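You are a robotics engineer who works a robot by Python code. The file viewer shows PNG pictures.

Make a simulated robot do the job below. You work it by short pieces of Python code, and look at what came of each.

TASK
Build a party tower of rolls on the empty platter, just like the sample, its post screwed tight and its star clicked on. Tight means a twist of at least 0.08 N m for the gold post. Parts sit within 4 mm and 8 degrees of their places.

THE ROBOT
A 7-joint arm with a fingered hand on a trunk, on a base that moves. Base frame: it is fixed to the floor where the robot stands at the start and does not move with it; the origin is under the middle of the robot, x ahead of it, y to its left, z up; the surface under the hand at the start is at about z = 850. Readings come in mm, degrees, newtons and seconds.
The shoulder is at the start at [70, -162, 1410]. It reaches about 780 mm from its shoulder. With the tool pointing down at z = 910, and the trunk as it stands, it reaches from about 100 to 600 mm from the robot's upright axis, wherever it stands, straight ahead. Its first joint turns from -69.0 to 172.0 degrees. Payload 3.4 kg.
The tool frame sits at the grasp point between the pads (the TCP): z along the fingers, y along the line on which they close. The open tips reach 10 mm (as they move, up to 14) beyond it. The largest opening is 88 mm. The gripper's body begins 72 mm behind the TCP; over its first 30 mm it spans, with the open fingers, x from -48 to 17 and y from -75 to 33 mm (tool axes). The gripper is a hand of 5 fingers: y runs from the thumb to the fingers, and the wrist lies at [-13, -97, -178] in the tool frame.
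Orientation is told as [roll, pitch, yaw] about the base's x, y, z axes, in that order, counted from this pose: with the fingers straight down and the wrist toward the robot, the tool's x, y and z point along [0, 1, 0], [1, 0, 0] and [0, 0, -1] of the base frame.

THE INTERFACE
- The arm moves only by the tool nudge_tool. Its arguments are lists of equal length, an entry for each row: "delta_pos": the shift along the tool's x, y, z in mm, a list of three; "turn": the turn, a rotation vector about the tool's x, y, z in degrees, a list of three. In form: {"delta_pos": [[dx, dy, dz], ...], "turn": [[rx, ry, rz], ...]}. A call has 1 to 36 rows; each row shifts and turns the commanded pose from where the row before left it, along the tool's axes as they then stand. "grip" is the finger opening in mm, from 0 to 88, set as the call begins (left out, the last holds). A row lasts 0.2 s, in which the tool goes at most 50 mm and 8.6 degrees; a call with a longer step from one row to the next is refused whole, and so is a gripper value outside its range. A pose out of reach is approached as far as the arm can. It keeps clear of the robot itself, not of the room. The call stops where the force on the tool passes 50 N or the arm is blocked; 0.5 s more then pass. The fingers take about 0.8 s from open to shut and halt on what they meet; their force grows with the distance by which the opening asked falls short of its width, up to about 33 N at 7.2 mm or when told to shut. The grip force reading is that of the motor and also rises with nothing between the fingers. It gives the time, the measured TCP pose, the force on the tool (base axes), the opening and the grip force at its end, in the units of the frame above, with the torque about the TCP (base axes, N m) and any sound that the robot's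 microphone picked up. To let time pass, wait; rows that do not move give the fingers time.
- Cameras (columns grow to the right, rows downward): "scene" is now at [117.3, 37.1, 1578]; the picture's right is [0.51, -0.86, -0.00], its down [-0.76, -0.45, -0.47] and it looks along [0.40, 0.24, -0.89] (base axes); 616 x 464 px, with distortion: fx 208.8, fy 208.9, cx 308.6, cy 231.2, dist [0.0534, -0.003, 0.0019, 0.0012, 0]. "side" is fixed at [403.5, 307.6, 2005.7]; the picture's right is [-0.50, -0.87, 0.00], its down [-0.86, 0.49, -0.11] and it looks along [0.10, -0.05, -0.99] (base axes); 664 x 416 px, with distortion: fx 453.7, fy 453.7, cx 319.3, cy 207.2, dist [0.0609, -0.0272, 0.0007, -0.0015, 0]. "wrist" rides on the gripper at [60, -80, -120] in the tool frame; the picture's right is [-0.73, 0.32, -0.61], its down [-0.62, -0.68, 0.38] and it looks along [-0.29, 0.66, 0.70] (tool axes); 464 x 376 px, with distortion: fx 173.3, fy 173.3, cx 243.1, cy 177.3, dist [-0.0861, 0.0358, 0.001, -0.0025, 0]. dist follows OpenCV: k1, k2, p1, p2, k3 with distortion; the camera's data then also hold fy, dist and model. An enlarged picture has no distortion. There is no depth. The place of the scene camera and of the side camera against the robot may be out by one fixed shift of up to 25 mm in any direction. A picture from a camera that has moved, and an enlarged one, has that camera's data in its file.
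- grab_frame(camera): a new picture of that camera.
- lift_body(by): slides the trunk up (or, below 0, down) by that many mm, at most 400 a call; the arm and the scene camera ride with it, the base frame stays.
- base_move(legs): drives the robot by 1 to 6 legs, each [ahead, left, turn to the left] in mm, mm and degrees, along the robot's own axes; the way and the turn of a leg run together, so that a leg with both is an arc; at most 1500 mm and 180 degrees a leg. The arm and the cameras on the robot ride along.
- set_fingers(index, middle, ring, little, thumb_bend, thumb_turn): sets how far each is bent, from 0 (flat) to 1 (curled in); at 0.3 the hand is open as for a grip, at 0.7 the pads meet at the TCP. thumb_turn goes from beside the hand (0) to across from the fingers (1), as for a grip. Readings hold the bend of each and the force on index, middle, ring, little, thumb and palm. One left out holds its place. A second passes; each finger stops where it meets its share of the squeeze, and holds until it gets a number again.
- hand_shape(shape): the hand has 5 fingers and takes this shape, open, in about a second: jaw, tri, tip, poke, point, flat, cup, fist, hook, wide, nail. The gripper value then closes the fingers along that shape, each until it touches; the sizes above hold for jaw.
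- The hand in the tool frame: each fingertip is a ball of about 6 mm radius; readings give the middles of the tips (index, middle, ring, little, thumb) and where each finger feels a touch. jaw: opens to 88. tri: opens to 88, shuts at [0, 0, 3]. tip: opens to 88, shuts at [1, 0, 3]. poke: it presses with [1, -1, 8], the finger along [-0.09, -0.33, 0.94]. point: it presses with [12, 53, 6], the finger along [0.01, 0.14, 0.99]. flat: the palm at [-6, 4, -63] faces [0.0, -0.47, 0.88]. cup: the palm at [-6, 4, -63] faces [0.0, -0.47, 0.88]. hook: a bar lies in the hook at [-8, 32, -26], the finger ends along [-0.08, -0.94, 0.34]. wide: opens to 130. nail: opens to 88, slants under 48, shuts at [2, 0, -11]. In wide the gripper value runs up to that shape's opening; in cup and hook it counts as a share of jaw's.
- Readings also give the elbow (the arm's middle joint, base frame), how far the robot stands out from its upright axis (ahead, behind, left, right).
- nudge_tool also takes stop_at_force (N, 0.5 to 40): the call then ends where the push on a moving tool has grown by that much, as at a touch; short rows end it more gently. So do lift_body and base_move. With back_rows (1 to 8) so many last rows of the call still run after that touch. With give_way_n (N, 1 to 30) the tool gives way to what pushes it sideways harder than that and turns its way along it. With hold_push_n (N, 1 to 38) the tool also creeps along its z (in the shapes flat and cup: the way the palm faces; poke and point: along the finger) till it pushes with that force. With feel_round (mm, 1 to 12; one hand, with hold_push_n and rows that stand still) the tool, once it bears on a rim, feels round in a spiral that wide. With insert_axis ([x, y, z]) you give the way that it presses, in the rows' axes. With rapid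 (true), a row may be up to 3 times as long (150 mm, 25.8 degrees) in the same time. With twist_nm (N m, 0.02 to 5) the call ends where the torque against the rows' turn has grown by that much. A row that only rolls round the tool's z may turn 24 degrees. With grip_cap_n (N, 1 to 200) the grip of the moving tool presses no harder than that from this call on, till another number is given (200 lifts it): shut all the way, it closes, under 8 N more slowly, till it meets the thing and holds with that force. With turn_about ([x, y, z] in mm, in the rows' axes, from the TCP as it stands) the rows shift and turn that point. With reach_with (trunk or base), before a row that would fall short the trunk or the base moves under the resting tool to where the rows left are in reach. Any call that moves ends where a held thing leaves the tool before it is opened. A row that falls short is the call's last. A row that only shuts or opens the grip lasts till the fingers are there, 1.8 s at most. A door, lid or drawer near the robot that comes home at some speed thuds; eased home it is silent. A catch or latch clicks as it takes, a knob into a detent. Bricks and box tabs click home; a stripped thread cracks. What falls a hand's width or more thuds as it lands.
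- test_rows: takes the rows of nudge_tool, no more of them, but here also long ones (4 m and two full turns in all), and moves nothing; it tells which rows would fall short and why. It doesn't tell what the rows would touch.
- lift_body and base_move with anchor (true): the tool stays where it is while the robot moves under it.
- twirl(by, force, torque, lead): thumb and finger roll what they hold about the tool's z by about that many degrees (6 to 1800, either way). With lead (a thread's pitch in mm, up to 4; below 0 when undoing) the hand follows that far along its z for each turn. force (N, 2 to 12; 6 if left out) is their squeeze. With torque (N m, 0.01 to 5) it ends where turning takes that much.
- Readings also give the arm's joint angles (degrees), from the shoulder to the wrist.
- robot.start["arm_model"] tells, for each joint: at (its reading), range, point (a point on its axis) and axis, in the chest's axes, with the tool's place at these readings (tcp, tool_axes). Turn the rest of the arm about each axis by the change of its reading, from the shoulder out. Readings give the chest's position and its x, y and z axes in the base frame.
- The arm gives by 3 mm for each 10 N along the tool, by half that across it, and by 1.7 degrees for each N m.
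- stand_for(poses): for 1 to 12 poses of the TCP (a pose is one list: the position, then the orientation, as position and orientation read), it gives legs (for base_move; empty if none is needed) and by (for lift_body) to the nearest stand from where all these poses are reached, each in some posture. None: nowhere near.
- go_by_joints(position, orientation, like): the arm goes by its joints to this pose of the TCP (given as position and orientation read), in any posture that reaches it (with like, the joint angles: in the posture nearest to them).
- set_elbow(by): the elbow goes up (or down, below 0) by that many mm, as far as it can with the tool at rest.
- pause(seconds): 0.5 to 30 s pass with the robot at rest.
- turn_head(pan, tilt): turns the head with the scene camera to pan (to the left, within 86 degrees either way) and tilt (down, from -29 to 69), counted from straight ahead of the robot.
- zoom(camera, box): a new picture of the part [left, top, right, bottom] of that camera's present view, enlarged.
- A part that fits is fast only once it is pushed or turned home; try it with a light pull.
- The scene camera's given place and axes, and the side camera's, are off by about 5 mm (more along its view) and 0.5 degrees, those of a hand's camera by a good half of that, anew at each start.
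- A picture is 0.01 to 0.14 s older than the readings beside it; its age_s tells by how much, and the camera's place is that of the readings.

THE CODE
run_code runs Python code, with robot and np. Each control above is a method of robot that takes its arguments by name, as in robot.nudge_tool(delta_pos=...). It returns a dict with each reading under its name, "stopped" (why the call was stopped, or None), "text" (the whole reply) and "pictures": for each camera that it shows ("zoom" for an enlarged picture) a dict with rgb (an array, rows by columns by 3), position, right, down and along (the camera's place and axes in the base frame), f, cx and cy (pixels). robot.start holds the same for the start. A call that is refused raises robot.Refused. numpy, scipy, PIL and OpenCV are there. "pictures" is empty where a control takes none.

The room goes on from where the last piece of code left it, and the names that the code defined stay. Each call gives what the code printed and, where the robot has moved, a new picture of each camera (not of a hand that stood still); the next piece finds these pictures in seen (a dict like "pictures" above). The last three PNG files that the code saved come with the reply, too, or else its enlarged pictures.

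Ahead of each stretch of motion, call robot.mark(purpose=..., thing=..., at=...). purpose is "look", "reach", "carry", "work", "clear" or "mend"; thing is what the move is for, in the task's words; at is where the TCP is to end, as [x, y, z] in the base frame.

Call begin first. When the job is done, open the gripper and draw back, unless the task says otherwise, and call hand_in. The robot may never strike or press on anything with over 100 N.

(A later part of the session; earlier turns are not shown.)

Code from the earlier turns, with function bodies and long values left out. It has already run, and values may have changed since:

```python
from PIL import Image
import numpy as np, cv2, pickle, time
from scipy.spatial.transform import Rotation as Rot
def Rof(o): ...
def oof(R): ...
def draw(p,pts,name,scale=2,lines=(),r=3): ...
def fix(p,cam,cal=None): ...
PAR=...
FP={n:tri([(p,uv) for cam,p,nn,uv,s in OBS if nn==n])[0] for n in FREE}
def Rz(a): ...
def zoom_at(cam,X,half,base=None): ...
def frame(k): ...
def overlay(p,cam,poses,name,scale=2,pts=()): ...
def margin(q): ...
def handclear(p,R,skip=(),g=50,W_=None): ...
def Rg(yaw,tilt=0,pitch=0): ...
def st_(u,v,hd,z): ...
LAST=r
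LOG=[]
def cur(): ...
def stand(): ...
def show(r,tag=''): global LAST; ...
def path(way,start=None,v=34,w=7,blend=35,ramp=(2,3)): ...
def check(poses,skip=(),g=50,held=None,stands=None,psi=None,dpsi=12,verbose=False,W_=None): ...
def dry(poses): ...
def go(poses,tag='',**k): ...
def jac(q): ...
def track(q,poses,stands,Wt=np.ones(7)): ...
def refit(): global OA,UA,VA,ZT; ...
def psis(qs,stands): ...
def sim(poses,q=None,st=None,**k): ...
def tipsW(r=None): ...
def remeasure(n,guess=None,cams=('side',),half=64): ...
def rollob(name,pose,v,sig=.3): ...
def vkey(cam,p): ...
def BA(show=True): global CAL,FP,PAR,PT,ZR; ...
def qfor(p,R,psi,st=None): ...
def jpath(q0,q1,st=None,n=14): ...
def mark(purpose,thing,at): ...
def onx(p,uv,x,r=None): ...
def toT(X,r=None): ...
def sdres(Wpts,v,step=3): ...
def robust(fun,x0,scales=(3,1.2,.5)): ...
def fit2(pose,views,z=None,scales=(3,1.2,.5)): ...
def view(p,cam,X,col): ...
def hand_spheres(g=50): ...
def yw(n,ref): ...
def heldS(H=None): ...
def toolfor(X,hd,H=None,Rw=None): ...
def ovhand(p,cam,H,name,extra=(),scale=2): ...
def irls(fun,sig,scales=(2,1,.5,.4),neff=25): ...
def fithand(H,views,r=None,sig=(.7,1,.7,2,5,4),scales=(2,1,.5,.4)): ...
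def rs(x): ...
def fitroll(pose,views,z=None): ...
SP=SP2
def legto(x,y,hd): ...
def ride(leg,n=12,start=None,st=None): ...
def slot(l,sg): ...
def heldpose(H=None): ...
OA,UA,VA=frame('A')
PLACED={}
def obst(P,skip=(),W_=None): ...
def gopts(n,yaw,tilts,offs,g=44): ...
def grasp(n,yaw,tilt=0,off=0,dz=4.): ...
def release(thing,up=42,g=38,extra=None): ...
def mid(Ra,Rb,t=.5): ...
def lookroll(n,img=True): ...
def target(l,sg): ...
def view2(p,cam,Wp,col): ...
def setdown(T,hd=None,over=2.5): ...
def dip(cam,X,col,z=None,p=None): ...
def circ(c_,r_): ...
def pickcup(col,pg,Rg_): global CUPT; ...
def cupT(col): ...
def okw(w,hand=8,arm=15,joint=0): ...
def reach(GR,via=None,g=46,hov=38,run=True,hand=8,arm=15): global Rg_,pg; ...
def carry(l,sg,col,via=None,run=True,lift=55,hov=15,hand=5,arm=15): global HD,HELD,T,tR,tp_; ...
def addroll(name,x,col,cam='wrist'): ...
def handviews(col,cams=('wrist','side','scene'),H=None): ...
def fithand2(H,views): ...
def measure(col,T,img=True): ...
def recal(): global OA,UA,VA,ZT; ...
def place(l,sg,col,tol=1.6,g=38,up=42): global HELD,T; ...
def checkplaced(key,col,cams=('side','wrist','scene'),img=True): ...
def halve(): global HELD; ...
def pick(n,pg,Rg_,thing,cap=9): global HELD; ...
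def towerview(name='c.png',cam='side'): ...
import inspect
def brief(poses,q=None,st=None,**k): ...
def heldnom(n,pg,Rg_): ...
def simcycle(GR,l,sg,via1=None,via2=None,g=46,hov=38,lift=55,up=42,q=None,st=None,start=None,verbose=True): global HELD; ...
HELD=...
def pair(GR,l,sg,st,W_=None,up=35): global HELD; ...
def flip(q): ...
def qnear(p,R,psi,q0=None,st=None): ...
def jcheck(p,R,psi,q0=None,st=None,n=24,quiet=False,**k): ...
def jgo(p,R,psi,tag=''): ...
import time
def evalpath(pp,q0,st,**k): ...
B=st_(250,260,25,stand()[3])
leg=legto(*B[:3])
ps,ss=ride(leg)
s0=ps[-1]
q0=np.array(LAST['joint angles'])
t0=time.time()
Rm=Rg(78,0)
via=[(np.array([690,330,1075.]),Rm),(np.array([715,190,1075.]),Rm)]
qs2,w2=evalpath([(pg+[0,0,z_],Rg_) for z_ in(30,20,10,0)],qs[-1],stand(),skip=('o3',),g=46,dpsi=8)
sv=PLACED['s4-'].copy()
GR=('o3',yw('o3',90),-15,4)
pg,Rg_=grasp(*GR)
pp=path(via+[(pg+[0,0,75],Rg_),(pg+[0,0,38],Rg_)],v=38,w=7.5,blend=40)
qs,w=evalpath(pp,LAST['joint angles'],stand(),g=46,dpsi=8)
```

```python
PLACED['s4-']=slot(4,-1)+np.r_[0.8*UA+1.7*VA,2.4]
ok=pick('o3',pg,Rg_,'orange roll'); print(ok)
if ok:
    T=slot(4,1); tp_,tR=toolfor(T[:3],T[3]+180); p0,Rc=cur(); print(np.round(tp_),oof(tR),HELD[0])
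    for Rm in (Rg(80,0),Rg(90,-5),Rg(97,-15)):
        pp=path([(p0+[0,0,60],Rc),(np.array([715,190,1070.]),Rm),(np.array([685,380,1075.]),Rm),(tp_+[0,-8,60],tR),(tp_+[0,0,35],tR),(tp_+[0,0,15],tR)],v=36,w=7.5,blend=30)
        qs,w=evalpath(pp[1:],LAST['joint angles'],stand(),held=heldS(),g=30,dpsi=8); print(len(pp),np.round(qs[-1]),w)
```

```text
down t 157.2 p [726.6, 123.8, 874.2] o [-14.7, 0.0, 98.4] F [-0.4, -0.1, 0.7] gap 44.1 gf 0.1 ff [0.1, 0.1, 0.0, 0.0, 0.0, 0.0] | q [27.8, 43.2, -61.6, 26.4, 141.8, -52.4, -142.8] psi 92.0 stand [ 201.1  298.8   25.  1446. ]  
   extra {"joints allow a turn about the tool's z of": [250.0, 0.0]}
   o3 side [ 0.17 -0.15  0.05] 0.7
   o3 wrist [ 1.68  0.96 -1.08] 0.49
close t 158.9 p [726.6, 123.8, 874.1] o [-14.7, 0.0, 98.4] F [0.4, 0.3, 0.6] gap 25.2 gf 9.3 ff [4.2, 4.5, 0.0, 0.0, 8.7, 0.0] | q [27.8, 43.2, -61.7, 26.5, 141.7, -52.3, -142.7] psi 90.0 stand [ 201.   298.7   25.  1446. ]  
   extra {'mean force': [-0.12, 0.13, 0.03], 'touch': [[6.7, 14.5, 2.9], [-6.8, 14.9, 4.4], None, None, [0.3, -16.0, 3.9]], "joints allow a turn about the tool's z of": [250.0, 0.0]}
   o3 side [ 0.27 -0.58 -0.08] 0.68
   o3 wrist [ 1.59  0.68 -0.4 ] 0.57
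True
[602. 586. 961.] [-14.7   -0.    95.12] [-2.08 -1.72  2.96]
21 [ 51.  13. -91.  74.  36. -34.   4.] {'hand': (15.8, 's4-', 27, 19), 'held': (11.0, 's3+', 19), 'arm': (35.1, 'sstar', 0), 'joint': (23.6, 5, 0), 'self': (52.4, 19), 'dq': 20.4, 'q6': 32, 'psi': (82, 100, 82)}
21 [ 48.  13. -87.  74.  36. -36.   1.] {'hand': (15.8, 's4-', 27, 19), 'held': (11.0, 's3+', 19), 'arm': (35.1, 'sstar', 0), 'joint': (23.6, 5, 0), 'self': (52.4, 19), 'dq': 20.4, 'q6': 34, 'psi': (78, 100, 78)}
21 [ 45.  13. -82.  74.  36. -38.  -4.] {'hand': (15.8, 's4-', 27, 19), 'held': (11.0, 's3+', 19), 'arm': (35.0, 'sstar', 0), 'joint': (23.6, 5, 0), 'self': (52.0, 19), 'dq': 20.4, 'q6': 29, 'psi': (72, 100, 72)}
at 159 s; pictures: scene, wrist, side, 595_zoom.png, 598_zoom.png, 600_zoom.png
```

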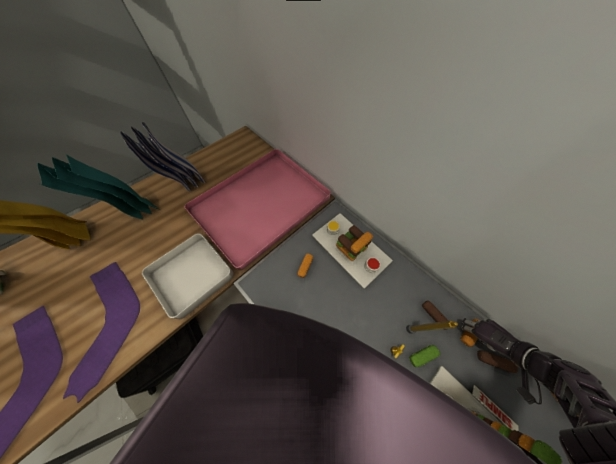

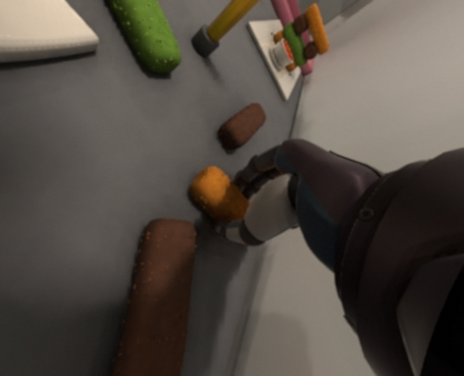

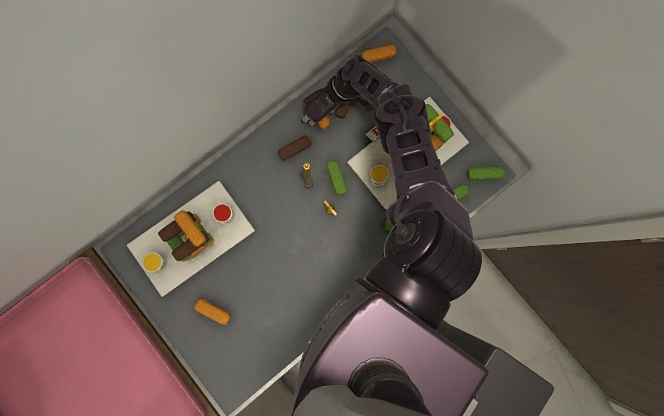

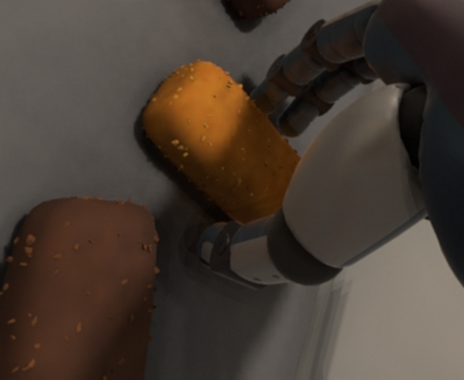

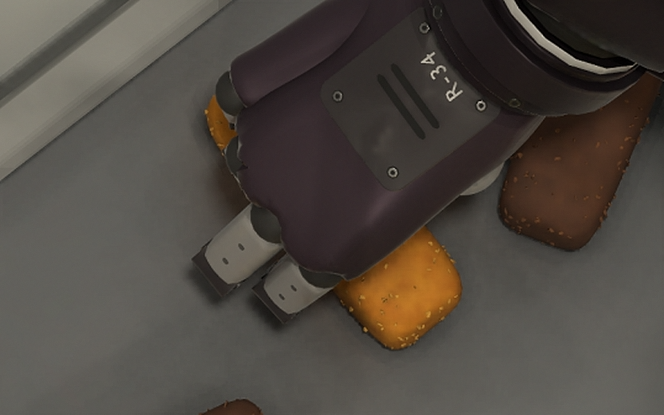

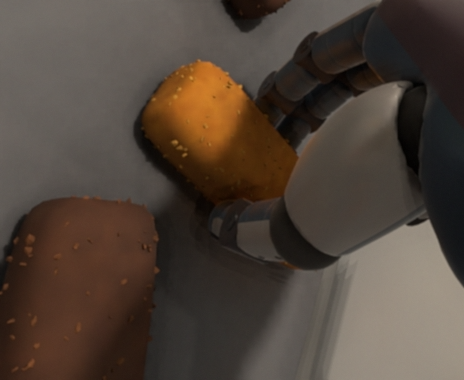

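```python
def clearof(pp,key,g=30,held=None):
    S=hand_spheres(g); 
    if held is not None: S=np.vstack([S,held])
    return round(float(min((obst(S[:,:3]@R.T+p)[key]-S[:,3]).min() for p,R in pp)),1)
Rm=Rg(90,-5)
pp=path([(p0+[0,0,60],Rc),(np.array([715,190,1070.]),Rm),(np.array([685,380,1075.]),Rm),(tp_+[0,-8,60],tR),(tp_+[0,0,35],tR),(tp_+[0,0,15],tR)],v=36,w=7.5,blend=30)
cp=clearof(pp,'post',30,heldS()); cw=clearof(pp,'wallB',30,heldS()); print(cp,cw)
if cp>20 and cw>20 and dry(pp+[(tp_,tR)]):
    mark('carry','orange roll, layer 4',tp_); r=go(pp,'carry'); HELD=measure('o',T)
```

```text
75.2 40.7
every row is in reach
carry t 163.6 p [598.6, 584.3, 973.2] o [-14.7, 0.1, 95.7] F [-0.6, -0.2, -0.6] gap 24.4 gf 8.6 ff [3.7, 4.5, 0.0, 0.0, 8.3, 0.0] | q [45.1, 13.5, -82.9, 75.1, 35.4, -37.5, -3.8] psi 72.0 stand [ 199.8  300.9   25.  1448. ]  
   extra {'touch': [[8.2, 14.7, 3.6], [-7.3, 15.3, 4.0], None, None, [-0.2, -16.8, 3.6]], "joints allow a turn about the tool's z of": [70.0, -70.0]}
  fit [-0.29  0.4   0.8  -0.88 -1.49 -0.36] wrist off [-0.34  1.14  0.85] [('wrist', 0.56), ('side', 0.69), ('scene', 0.75)] 
  err u,v,z [-2.88 -1.55 13.39] angles [-0.78 -1.49  0.22]
at 164 s; pictures: scene, wrist, side, a.png, b.png, c.png
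```

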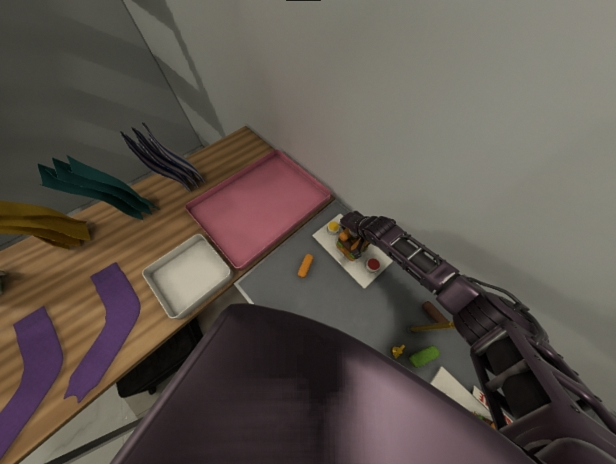

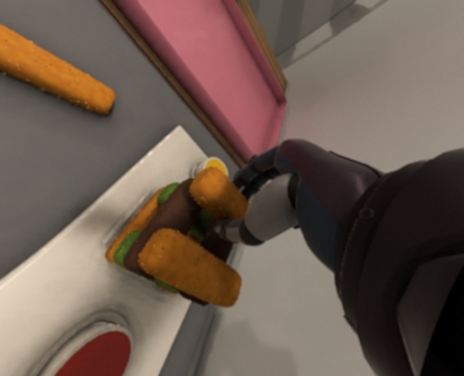

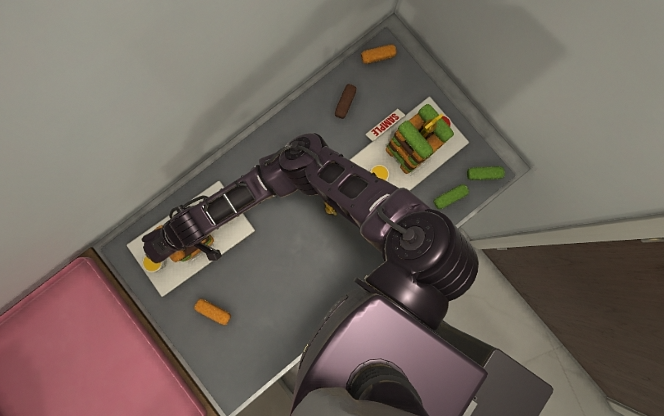

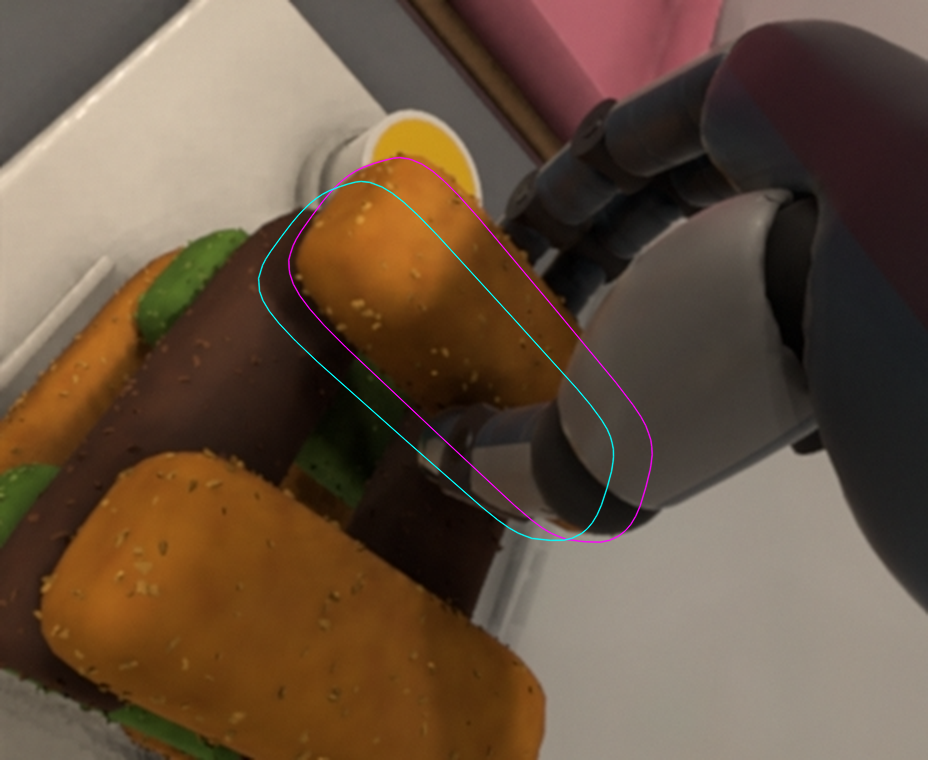

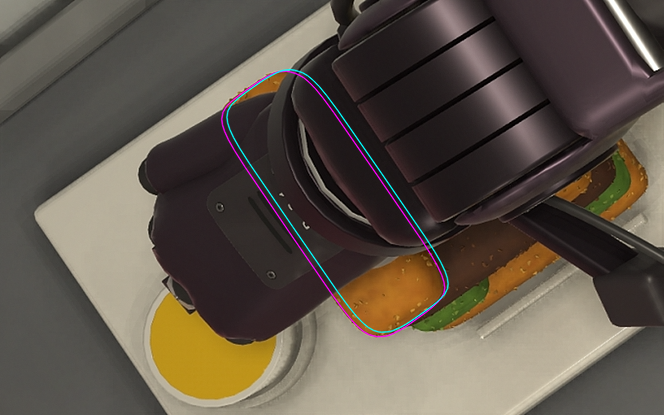

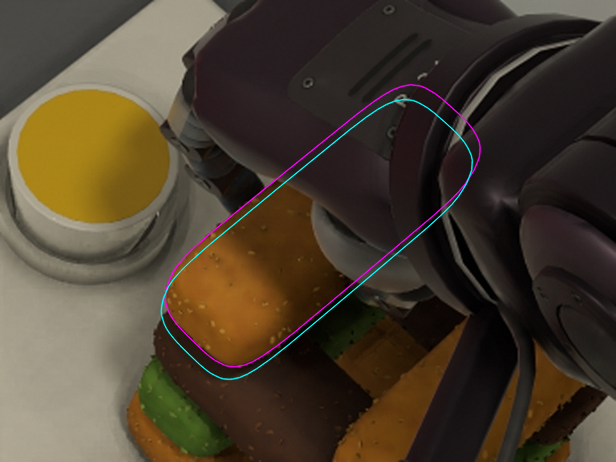

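```python
g_=robot.grab_frame(camera='wrist'); pw=g_['pictures']['wrist']; p0,Rc=cur()
print(np.array(pw['position']), p0+Rc@np.array([60,-80,-120.]), {k:v for k,v in g_.items() if k not in('pictures','text')})
print(LAST['pictures']['wrist']['position'] if LAST.get('pictures') else None)
for L in LOG[-40:]: print(L['clock'],L['position'],np.round(L['chest'],1) if 'chest' in L else '', L.get('finger_gap'))
print(list(LAST.keys()))
```

```text
[ 518.9  497.4 1076. ] [ 518.48  496.08 1074.19] {'stopped': None, 'taken': ''}
None
67.0 [734.7, 256.7, 885.8]  60.7
68.8 [734.7, 256.6, 885.6]  38.3
73.3 [596.3, 659.7, 912.9]  37.8
75.1 [593.7, 657.3, 895.9]  38.2
77.5 [594.0, 656.2, 936.9]  55.7
80.9 [281.5, 603.0, 909.1]  45.8
82.7 [279.5, 604.6, 874.7]  45.8
84.1 [279.5, 604.5, 874.6]  27.2
88.3 [608.7, 528.0, 926.2]  25.8
89.8 [610.6, 529.1, 912.8]  25.4
92.0 [610.1, 528.0, 953.4]  37.8
94.0 [476.7, 439.3, 913.5]  44.4
96.0 [475.6, 442.9, 877.4]  44.4
97.6 [475.8, 442.7, 877.2]  26.2
100.3 [603.3, 584.5, 928.5]  26.0
101.9 [603.3, 587.2, 913.9]  26.0
104.2 [603.6, 586.3, 956.2]  38.1
107.6 [313.8, 535.0, 913.7]  44.5
109.5 [312.3, 536.8, 876.5]  44.5
111.3 [312.4, 536.5, 876.3]  25.9
115.4 [578.9, 554.2, 951.1]  25.9
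117.2 [579.6, 551.9, 938.1]  25.9
119.5 [580.0, 553.2, 981.0]  37.0
122.4 [565.6, 350.4, 911.7]  44.2
124.3 [567.4, 349.4, 875.8]  44.2
125.8 [567.5, 349.9, 875.5]  25.7
130.2 [637.0, 566.0, 953.0]  26.3
131.9 [635.8, 564.7, 938.9]  26.9
134.1 [635.7, 565.7, 967.3]  37.5
138.2 [545.7, 276.2, 917.3]  41.0
140.5 [556.6, 274.8, 874.9]  41.0
142.1 [556.5, 274.6, 874.9]  26.6
145.9 [601.7, 527.3, 974.6]  26.3
147.5 [604.4, 528.6, 962.2]  25.9
149.7 [603.7, 526.7, 1003.5]  37.7
151.5 [629.5, 474.1, 1004.7]  37.7
155.2 [726.7, 120.9, 914.2]  44.1
157.2 [726.6, 123.8, 874.2]  44.1
158.9 [726.6, 123.8, 874.1]  25.2
163.6 [598.6, 584.3, 973.2]  24.4
['stopped', 'text', 'clock', 'position', 'orientation', 'contact_force', 'torque', 'finger_gap', 'gripper_force', 'shape', 'bend', 'finger forces', 'fingertips', 'touch', 'joint angles', 'elbow', "joints allow a turn about the tool's z of", 'trunk travel left (down, up)', 'robot x, y, heading', 'stands out', 'chest position', 'chest axes', 'head pan, tilt', 'pictures']
at 164 s; pictures: none, as the robot has not moved
```

```python
s=robot.start; R0s=Rof(s['orientation']); print(R0s.T@(np.array(s['pictures']['wrist']['position'])-s['position']))
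print(Rc.T@(np.array(pw['position'])-p0))
def camR(p): return np.c_[p['right'],p['down'],p['along']]
Rw0=R0s.T@camR(s['pictures']['wrist']); Rnow=camR(pw)@Rw0.T
print(Rot.from_matrix(Rc.T@Rnow).as_rotvec(degrees=True))
print(LAST['text'])
```

```text
[  60.92  -80.   -119.19]
[  59.01  -78.73 -121.62]
[-0.03  0.06 -0.03]
clock: 163.6
position: [598.6, 584.3, 973.2]
orientation: [-14.7, 0.1, 95.7]
contact_force: [-0.6, -0.2, -0.6]
torque: [0.03, -0.02, -0.02]
finger_gap: 24.4
gripper_force: 8.6
shape: tri
bend: [0.58, 0.58, 1.0, 1.0, 0.58, 1.0]
finger forces: [3.7, 4.5, 0.0, 0.0, 8.3, 0.0]
fingertips: [[7.4, 18.4, 4.2], [-6.1, 18.4, 4.4], [-21.1, -5.1, -55.0], [-30.2, -4.4, -58.7], [-0.6, -20.6, 2.5]]
touch: [[8.2, 14.7, 3.6], [-7.3, 15.3, 4.0], -, -, [-0.2, -16.8, 3.6]]
joint angles: [45.1, 13.5, -82.9, 75.1, 35.4, -37.5, -3.8]
elbow: [548.4, 234.4, 1233.6]
joints allow a turn about the tool's z of: [70.0, -70.0]
trunk travel left (down, up): [-933.0, 7.0]
robot x, y, heading: [201.6, 301.6, 24.9]
stands out: [518.0, 261.0, 261.0, 274.0]
chest position: [199.8, 300.9, 1448.0]
chest axes: [[0.9063, 0.4227, -0.0008], [-0.4227, 0.9063, 0.0009], [0.0011, -0.0004, 1.0]]
head pan, tilt: [30.4, 62.3]
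at 164 s; pictures: none, as the robot has not moved
```

```python
halve(); ok=place(4,1,'o',g=36); print(ok)
```

```text
set t 165.2 p [601.6, 586.2, 961.6] o [-15.2, 0.6, 95.2] F [0.8, -0.7, 1.6] gap 24.4 gf 9.7 ff [3.8, 4.7, 0.0, 0.1, 8.9, 0.0] | q [44.4, 11.8, -83.1, 71.2, 34.5, -36.0, -4.3] psi 72.0 stand [ 199.6  300.6   25.  1448. ] STOP: stopped in row 4: the force on the tool changed by as much as was asked; the commanded pose now lies on the row's line, as far along as the tool got
   extra {'touch': [[7.3, 14.4, 4.1], [-6.8, 15.1, 3.5], None, None, [-0.4, -16.3, 2.9]], "joints allow a turn about the tool's z of": [70.0, -60.0], 'stopped in row 4': "the force on the tool changed by as much as was asked; the commanded pose now lies on the row's line, as far along as the tool got"}
  fit [-1.34 -0.79  0.63 -0.28  0.57 -0.02] wrist off [-4.54  3.16  0.56] [('wrist', 0.7), ('side', 0.64), ('scene', 0.7)] 
  err u,v,z [1.63 0.76 2.47] angles [-0.08  0.47 -0.43]
not released
False
at 165 s; pictures: scene, wrist, side, 612_zoom.png, 614_zoom.png, 616_zoom.png
```

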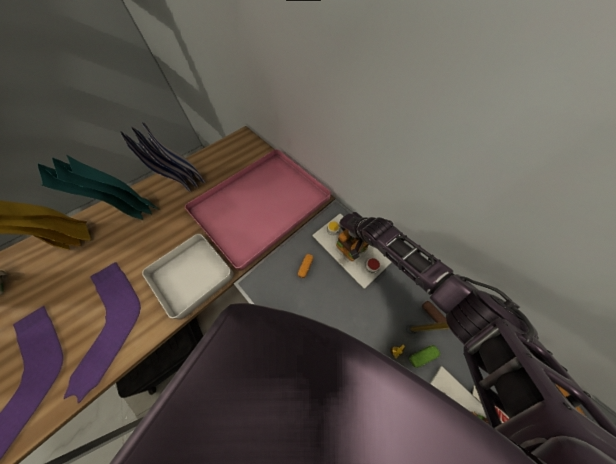

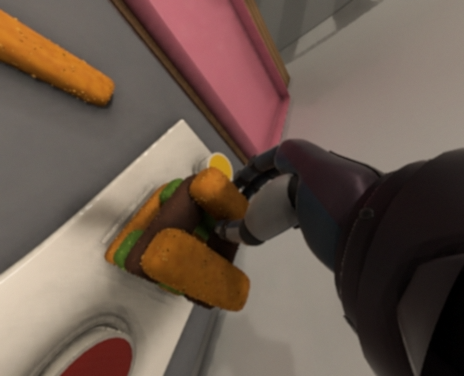

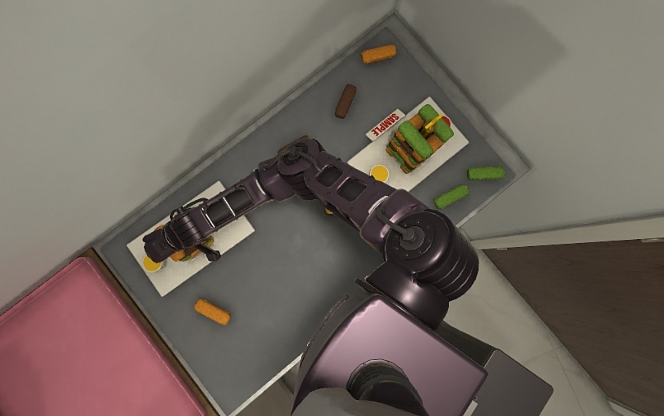

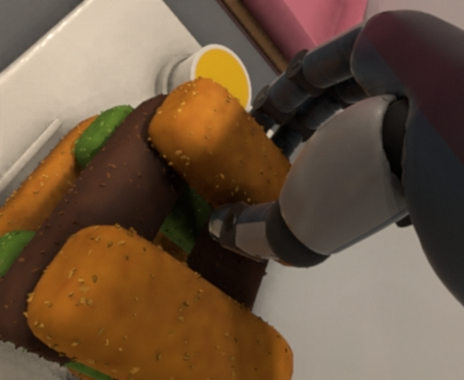

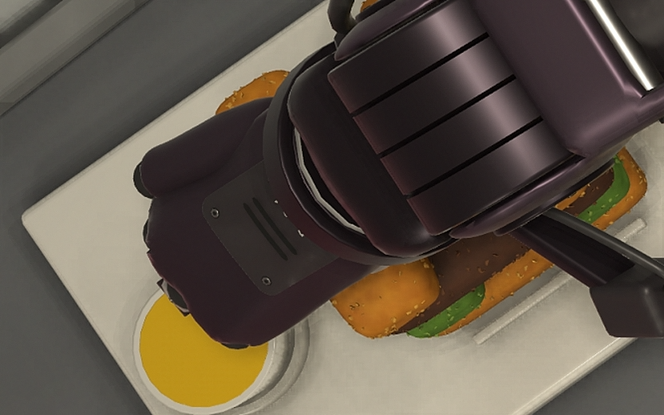

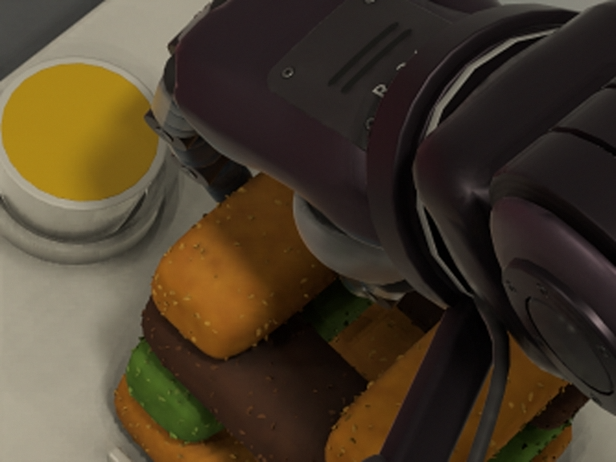

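```python
T=slot(4,1); Wp=SP@Rz(T[3]).T+T[:3]; vs=[]
for cam in ('side','scene','wrist'):
    p=zoom_at(cam,T[:3],75); v=view2(p,cam,Wp,'o'); vs.append(v)
    x,e_=irls(lambda x:sdres(SP@Rz(T[3]+x[3]).T+T[:3]+x[0]*UA+x[1]*VA+[0,0,x[2]+.8],v),(3,3,.4,4)); print(cam,x,e_,round(len(v[2])/v[3]))
    overlay(p,cam,[T]+list(PLACED.values()),{'side':'a','scene':'b','wrist':'c'}[cam]+'.png',1.5)
x,e_=irls(lambda x:np.concatenate([sdres(SP@Rz(T[3]+x[3]).T+T[:3]+x[0]*UA+x[1]*VA+[0,0,x[2]],v) for v in vs[:2]]),(3,3,3,4)); print('both',x,e_)
```

```text
side [ 2.16  1.09  0.06 -0.07] 0.69 100
scene [ 1.68  2.84  0.02 -0.19] 0.72 62
wrist [-2.52  4.89  0.19 -2.44] 0.63 72
both [ 2.05  2.57  0.34 -0.9 ] 0.53
at 165 s; pictures: a.png, b.png, c.png
```

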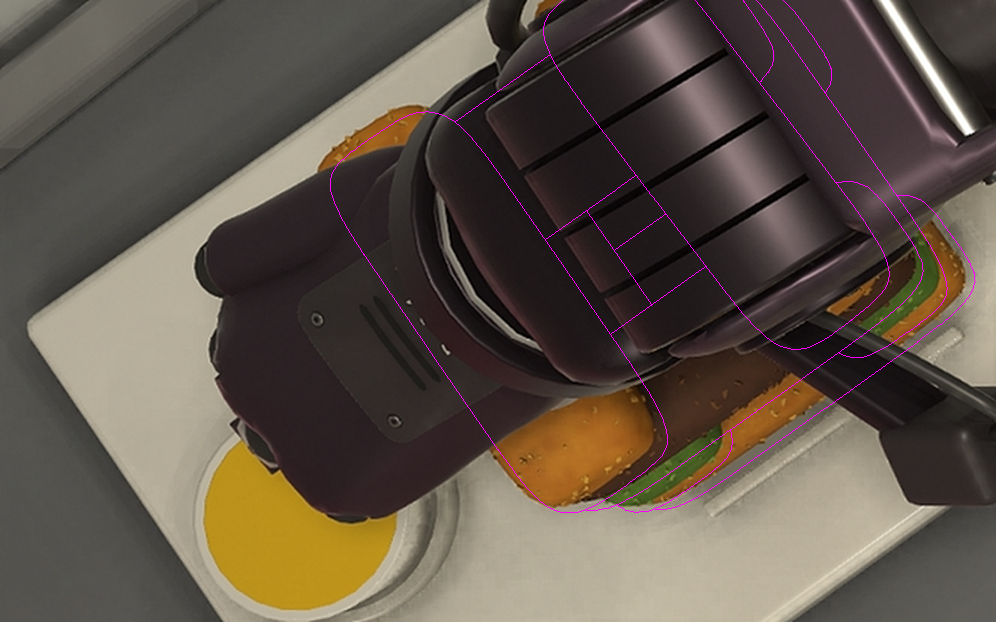

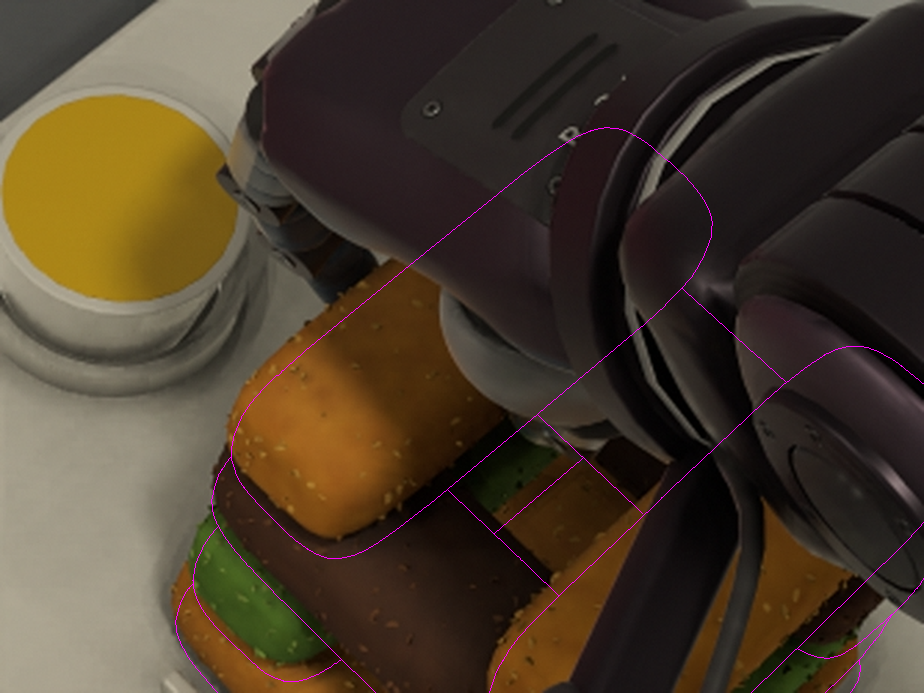

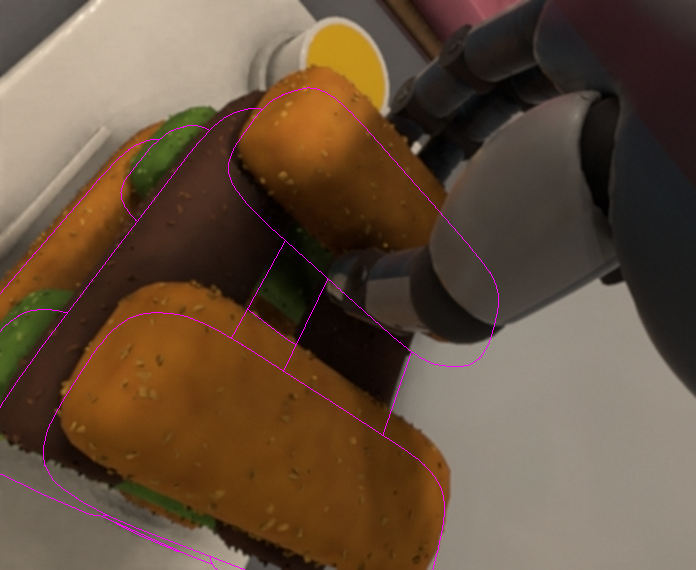

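```python
ps_=robot.grab_frame(camera='side')['pictures']['side']; s0_=robot.start['pictures']['side']
print(ps_['position'],s0_['position'],ps_['along'],s0_['along'],ps_['right'],s0_['right'])
print(PAR); print({k:np.round(v,1) for k,v in FP.items()})
print(LAST['robot x, y, heading'],LAST['chest position'])
```

```text
[ 403.5  307.6 2005.7] [ 403.5  307.6 2005.7] [ 0.1  -0.05 -0.99] [ 0.1  -0.05 -0.99] [-0.5  -0.87  0.  ] [-0.5  -0.87  0.  ]
{'Ax': np.float64(607.6425073296759), 'Ay': np.float64(555.4862113065989), 'Ah': np.float64(6.111054341124954), 'Bx': np.float64(522.9875699206124), 'By': np.float64(-33.018869764370436), 'Bh': np.float64(8.837193893678895), 'z0': np.float64(870.1825818541394), 'a': np.float64(138.7654571302601), 'b': np.float64(78.64813410534924), 'ring': np.float64(102.17006917822667), 'hring': np.float64(8.460079333484924), 'rib': np.float64(49.48955416356293), 'ribl': np.float64(34.51466812094547), 'hrib': np.float64(4.6638971116307815), 'hsock': np.float64(15.758525567096582), 'hdip': np.float64(32.52809175945635), 'px': np.float64(580.6363515559939), 'py': np.float64(230.78209002913292), 'pz': np.float64(1097.463371273535), 'psh': np.float64(1084.791166231634), 'phz': np.float64(877.4696453204314), 'zdip': np.float64(892.6612067935653), 'zr': np.float64(871.7667475313527)}
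{'red': array([454.6, 531.5, 892.6]), 'yel': array([734.8, 258.3, 892.7]), 'sign': array([620. ,  37.7, 863.6]), 'star': array([496.8, 218.1, 913.7]), 'sR': array([ 526.9,  -55.4, 1131.6]), 'sL': array([ 518.9,  -11. , 1132.4]), 'sT': array([ 522.1,  -32.5, 1150.4]), 'signR': array([637.3, -71. , 863.9]), 'signN': array([609.6, -75.4, 875.9]), 'R_o1': array([ 787.1, -100.5,  871.8]), 'R_o3': array([729.7, 122.8, 871.8]), 'R_o4': array([662. , 359.1, 871.8]), 'R_o5': array([562.5, 277. , 871.8]), 'R_o6': array([419.4, 595. , 871.8]), 'R_g1': array([556.9, 161. , 871.7]), 'R_g2': array([368.5,  76.6, 871.8]), 'R_g3': array([369. , -66.9, 871.8]), 'R_g5': array([476.4, 440.8, 871.7]), 'R_g6': array([280.6, 604.7, 871.8]), 'R_b1': array([720. ,  39.7, 871.8]), 'R_b3': array([574.4, 348.4, 871.8]), 'R_b4': array([313.5, 536.1, 871.8])}
[201.6, 301.6, 24.9] [199.6, 300.6, 1448.0]
at 165 s; pictures: none, as the robot has not moved
```

```python
def platpts(k):
    O,U,V=frame(k); a,b=PAR['a'],PAR['b']; t=np.linspace(-1,1,60)[:,None]
    P=[O+s*b*U+t*a*V for s in(1,-1)]+[O+s*a*V+t*b*U for s in(1,-1)]
    an=np.linspace(0,2*np.pi,40)[:,None]
    for s in(1,-1): P.append(O+s*PAR['ring']*V+[0,0,PAR['hdip']]+19*(np.cos(an)*U+np.sin(an)*V))
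    for s in(1,-1): P.append(O+s*PAR['rib']*U+t[::6]*PAR['ribl']*V+[0,0,PAR['hrib']])
    return np.vstack(P)
pa=zoom_at('side',OA,150); draw(fix(pa,'side'),platpts('A'),'a.png',1.6)
pb=zoom_at('side',frame('B')[0],170); draw(fix(pb,'side'),platpts('B'),'b.png',1.6)
pc_=zoom_at('scene',OA,150); draw(fix(pc_,'scene'),platpts('A'),'c.png',1.6)
```

```text
at 165 s; pictures: a.png, b.png, c.png
```

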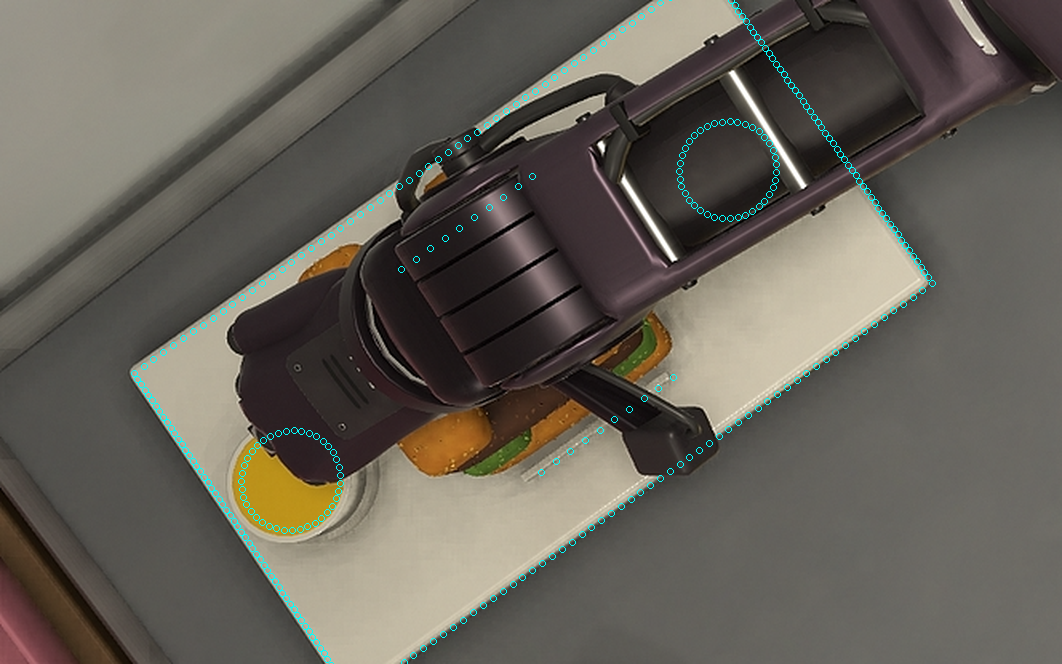

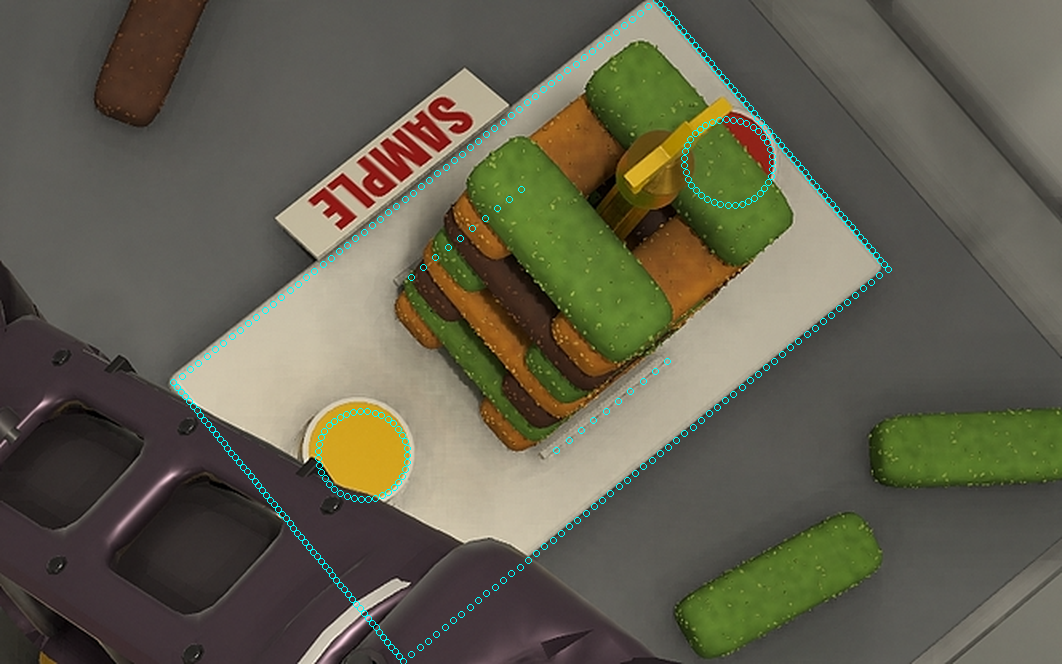

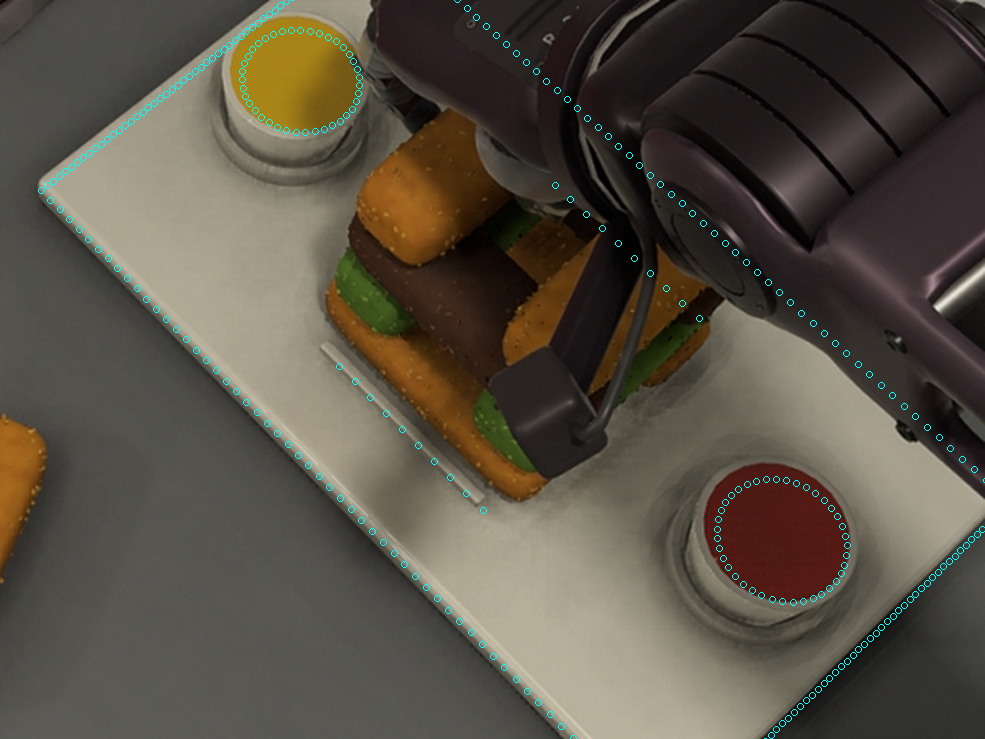

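```python
a0=cv2.cvtColor(robot.start['pictures']['side']['rgb'],cv2.COLOR_RGB2GRAY).astype(np.float32); a1=cv2.cvtColor(ps_['rgb'],cv2.COLOR_RGB2GRAY).astype(np.float32)
def reg(a0,a1,x,y,r=22):
    M=np.eye(2,3,dtype=np.float32); P0=a0[y-r:y+r,x-r:x+r]; P1=a1[y-r:y+r,x-r:x+r]
    try:
        cc,M=cv2.findTransformECC(P0,P1,M,cv2.MOTION_TRANSLATION,(3,200,1e-6),None,3); return np.round(M[:,2],2),round(cc,3)
    except Exception as ex: return None
for nm,(x,y) in dict(roomcorner=(395,24),tablecornerR=(520,170),door=(490,248),floor=(480,300),tray=(90,262),trayedge=(150,340),sample=(425,130),sign=(385,125),g4=(486,173),b1=(346,101),o1=(379,54),platA=(130,246),o6=(212,311),tableL=(105,245),wallseam=(470,110)).items():
    print(nm,reg(a0,a1,x,y))
Image.fromarray(np.vstack([robot.start['pictures']['side']['rgb'],ps_['rgb']])).resize((996,1248),Image.LANCZOS).save('a.png')
print(pa['position'],pa['along'])
```

```text
roomcorner (array([-0.13,  0.38], dtype=float32), 0.959)
tablecornerR None
door (array([1.26, 0.29], dtype=float32), 0.705)
floor None
tray (array([-0.02,  0.01], dtype=float32), 0.999)
trayedge (array([-0.05, -0.02], dtype=float32), 0.999)
sample (array([ 0.08, -0.07], dtype=float32), 0.987)
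sign (array([ 0.  , -0.01], dtype=float32), 0.999)
g4 (array([-0.08,  0.51], dtype=float32), 0.455)
b1 (array([ 0.22, -0.2 ], dtype=float32), 0.899)
o1 (array([ 0.07, -0.12], dtype=float32), 0.954)
platA (array([-6.48,  3.48], dtype=float32), 0.679)
o6 (array([-0.05, -0.07], dtype=float32), 0.888)
tableL (array([0.  , 0.05], dtype=float32), 0.999)
wallseam (array([0.87, 0.8 ], dtype=float32), 0.479)
[ 403.5  307.6 2005.7] [ 0.1  -0.05 -0.99]
at 165 s; pictures: a.png
```

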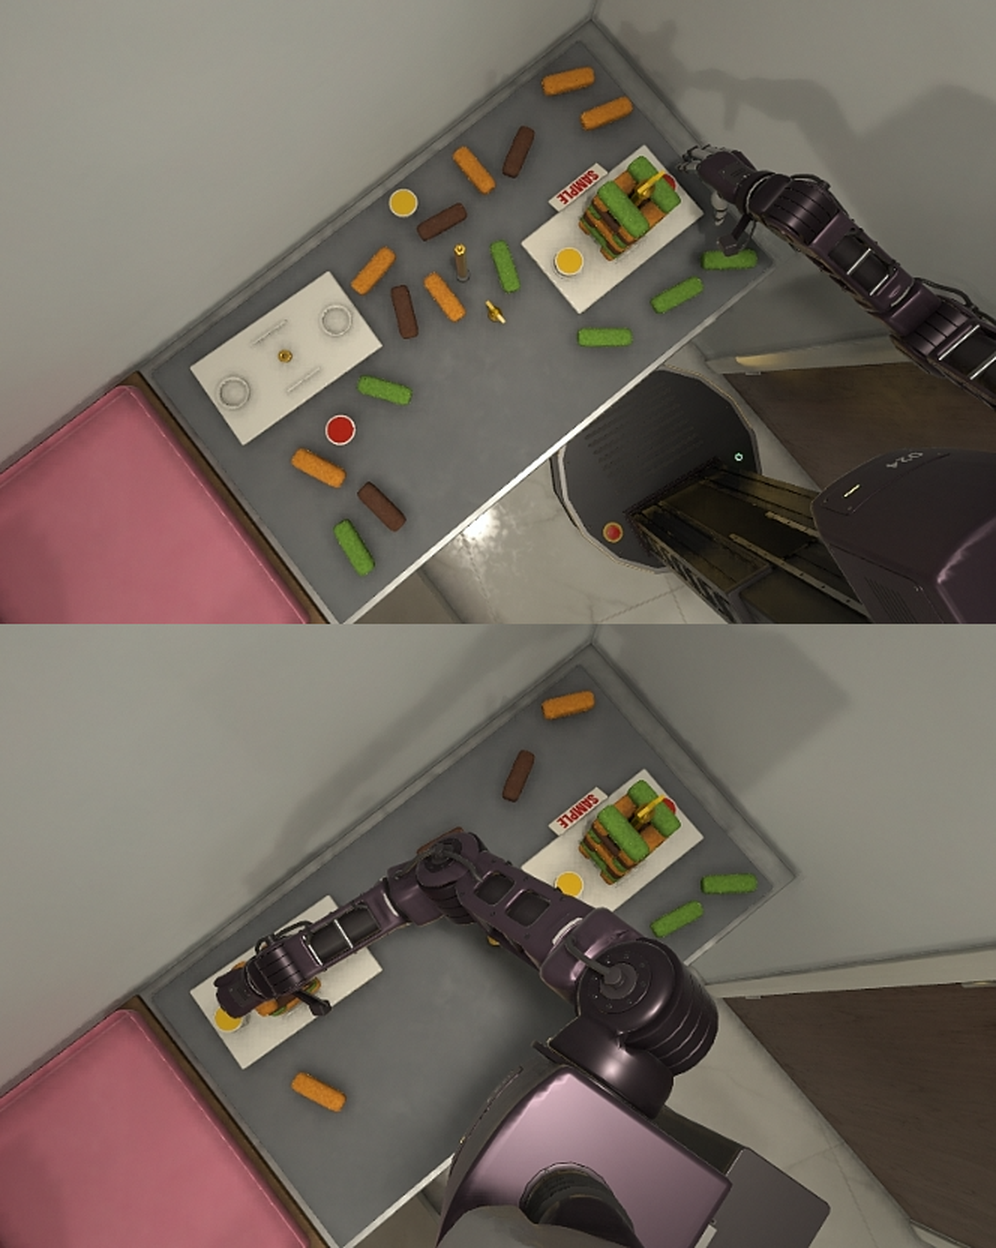

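```python
import linecache,re,types,dis
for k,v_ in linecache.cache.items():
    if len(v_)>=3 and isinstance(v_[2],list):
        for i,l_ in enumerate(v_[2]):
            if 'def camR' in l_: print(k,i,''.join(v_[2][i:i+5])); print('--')
def gnames(code):
    out={i.argval for i in dis.get_instructions(code) if i.opname in('LOAD_GLOBAL','LOAD_NAME')}
    for c in code.co_consts:
        if isinstance(c,types.CodeType): out|=gnames(c)
    return out
G=globals(); use={}
for n_,f_ in list(G.items()):
    if isinstance(f_,types.FunctionType) and f_.__globals__ is G:
        for g2 in gnames(f_.__code__): use.setdefault(g2,[]).append(n_)
mine='s pw p g_ B a0 a1 reg pa pb pc_ plan pair flip away S c2 ev Wp am R0s Rw0 L ss ps s0 q0 via cp cw sv t0 x v vs f up w q1 ok leg ee qq hovp o r Rm qs w2 qs2 nm y cam e_ s0_ ps_ Rnow z yaw i off stn st l sg hz psi jp zv yawm tm pts C c r_ a platpts clearof evalpath heldnom simcycle qnear'.split()
print({m:use[m] for m in mine if m in use})
```

```text
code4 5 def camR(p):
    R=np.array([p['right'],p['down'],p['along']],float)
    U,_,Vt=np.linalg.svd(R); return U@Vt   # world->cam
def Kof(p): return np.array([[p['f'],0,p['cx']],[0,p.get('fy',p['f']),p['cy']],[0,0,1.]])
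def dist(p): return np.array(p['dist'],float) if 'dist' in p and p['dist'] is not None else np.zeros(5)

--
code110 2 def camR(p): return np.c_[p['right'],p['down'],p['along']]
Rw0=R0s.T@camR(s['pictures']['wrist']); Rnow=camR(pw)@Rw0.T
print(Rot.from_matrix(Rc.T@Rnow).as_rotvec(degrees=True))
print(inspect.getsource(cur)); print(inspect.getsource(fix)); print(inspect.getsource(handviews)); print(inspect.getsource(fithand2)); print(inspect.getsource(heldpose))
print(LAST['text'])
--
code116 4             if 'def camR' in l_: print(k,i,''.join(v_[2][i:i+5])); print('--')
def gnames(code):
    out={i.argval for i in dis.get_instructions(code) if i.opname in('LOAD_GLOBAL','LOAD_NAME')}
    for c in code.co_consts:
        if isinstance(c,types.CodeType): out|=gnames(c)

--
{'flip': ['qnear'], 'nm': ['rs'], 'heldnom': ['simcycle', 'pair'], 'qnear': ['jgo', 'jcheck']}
at 165 s; pictures: none, as the robot has not moved
```

```python
def camR(p):
    R=np.array([p['right'],p['down'],p['along']],float)
    U,_,Vt=np.linalg.svd(R); return U@Vt
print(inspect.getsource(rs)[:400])
allf=sorted(n_ for n_,f_ in G.items() if isinstance(f_,types.FunctionType) and f_.__globals__ is G); print(allf)
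T=slot(4,1); Wp=SP@Rz(T[3]).T+T[:3]; vs=[]
for cam in ('side','scene','wrist'):
    p=zoom_at(cam,T[:3],75); v=view2(p,cam,Wp,'o'); vs.append(v)
    x,e_=irls(lambda x:sdres(SP@Rz(T[3]+x[3]).T+T[:3]+x[0]*UA+x[1]*VA+[0,0,x[2]+.8],v),(3,3,.4,4)); print(cam,x,e_,round(len(v[2])/v[3]))
    overlay(p,cam,[T]+list(PLACED.values()),{'side':'a','scene':'b','wrist':'c'}[cam]+'.png',1.5)
x,e_=irls(lambda x:np.concatenate([sdres(SP@Rz(T[3]+x[3]).T+T[:3]+x[0]*UA+x[1]*VA+[0,0,x[2]],v) for v in vs[:2]]),(3,3,3,4)); print('both',x,e_)
```

```text
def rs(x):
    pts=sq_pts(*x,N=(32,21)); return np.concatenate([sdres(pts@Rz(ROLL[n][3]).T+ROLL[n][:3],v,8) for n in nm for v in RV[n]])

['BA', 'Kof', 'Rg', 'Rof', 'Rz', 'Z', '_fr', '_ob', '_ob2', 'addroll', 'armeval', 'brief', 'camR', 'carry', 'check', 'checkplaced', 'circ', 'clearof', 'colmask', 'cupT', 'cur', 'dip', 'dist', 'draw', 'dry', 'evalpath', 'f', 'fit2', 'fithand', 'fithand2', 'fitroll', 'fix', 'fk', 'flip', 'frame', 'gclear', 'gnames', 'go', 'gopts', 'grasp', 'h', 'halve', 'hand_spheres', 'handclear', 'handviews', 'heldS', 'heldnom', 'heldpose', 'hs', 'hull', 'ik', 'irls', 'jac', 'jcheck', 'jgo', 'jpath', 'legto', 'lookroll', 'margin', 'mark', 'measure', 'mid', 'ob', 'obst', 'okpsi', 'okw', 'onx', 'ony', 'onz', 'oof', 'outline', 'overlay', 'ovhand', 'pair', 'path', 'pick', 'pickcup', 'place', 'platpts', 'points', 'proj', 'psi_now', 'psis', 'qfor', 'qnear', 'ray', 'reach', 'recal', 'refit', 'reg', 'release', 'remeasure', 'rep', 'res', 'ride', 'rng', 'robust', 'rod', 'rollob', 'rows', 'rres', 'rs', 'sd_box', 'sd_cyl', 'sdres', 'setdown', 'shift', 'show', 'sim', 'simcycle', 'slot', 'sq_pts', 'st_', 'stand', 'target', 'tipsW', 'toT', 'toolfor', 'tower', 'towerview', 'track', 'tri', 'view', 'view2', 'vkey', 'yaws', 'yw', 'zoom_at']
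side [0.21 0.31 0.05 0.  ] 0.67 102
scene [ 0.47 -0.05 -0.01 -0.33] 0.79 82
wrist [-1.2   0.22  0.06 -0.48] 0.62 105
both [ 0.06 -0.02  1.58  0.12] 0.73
at 165 s; pictures: a.png, b.png, c.png
```

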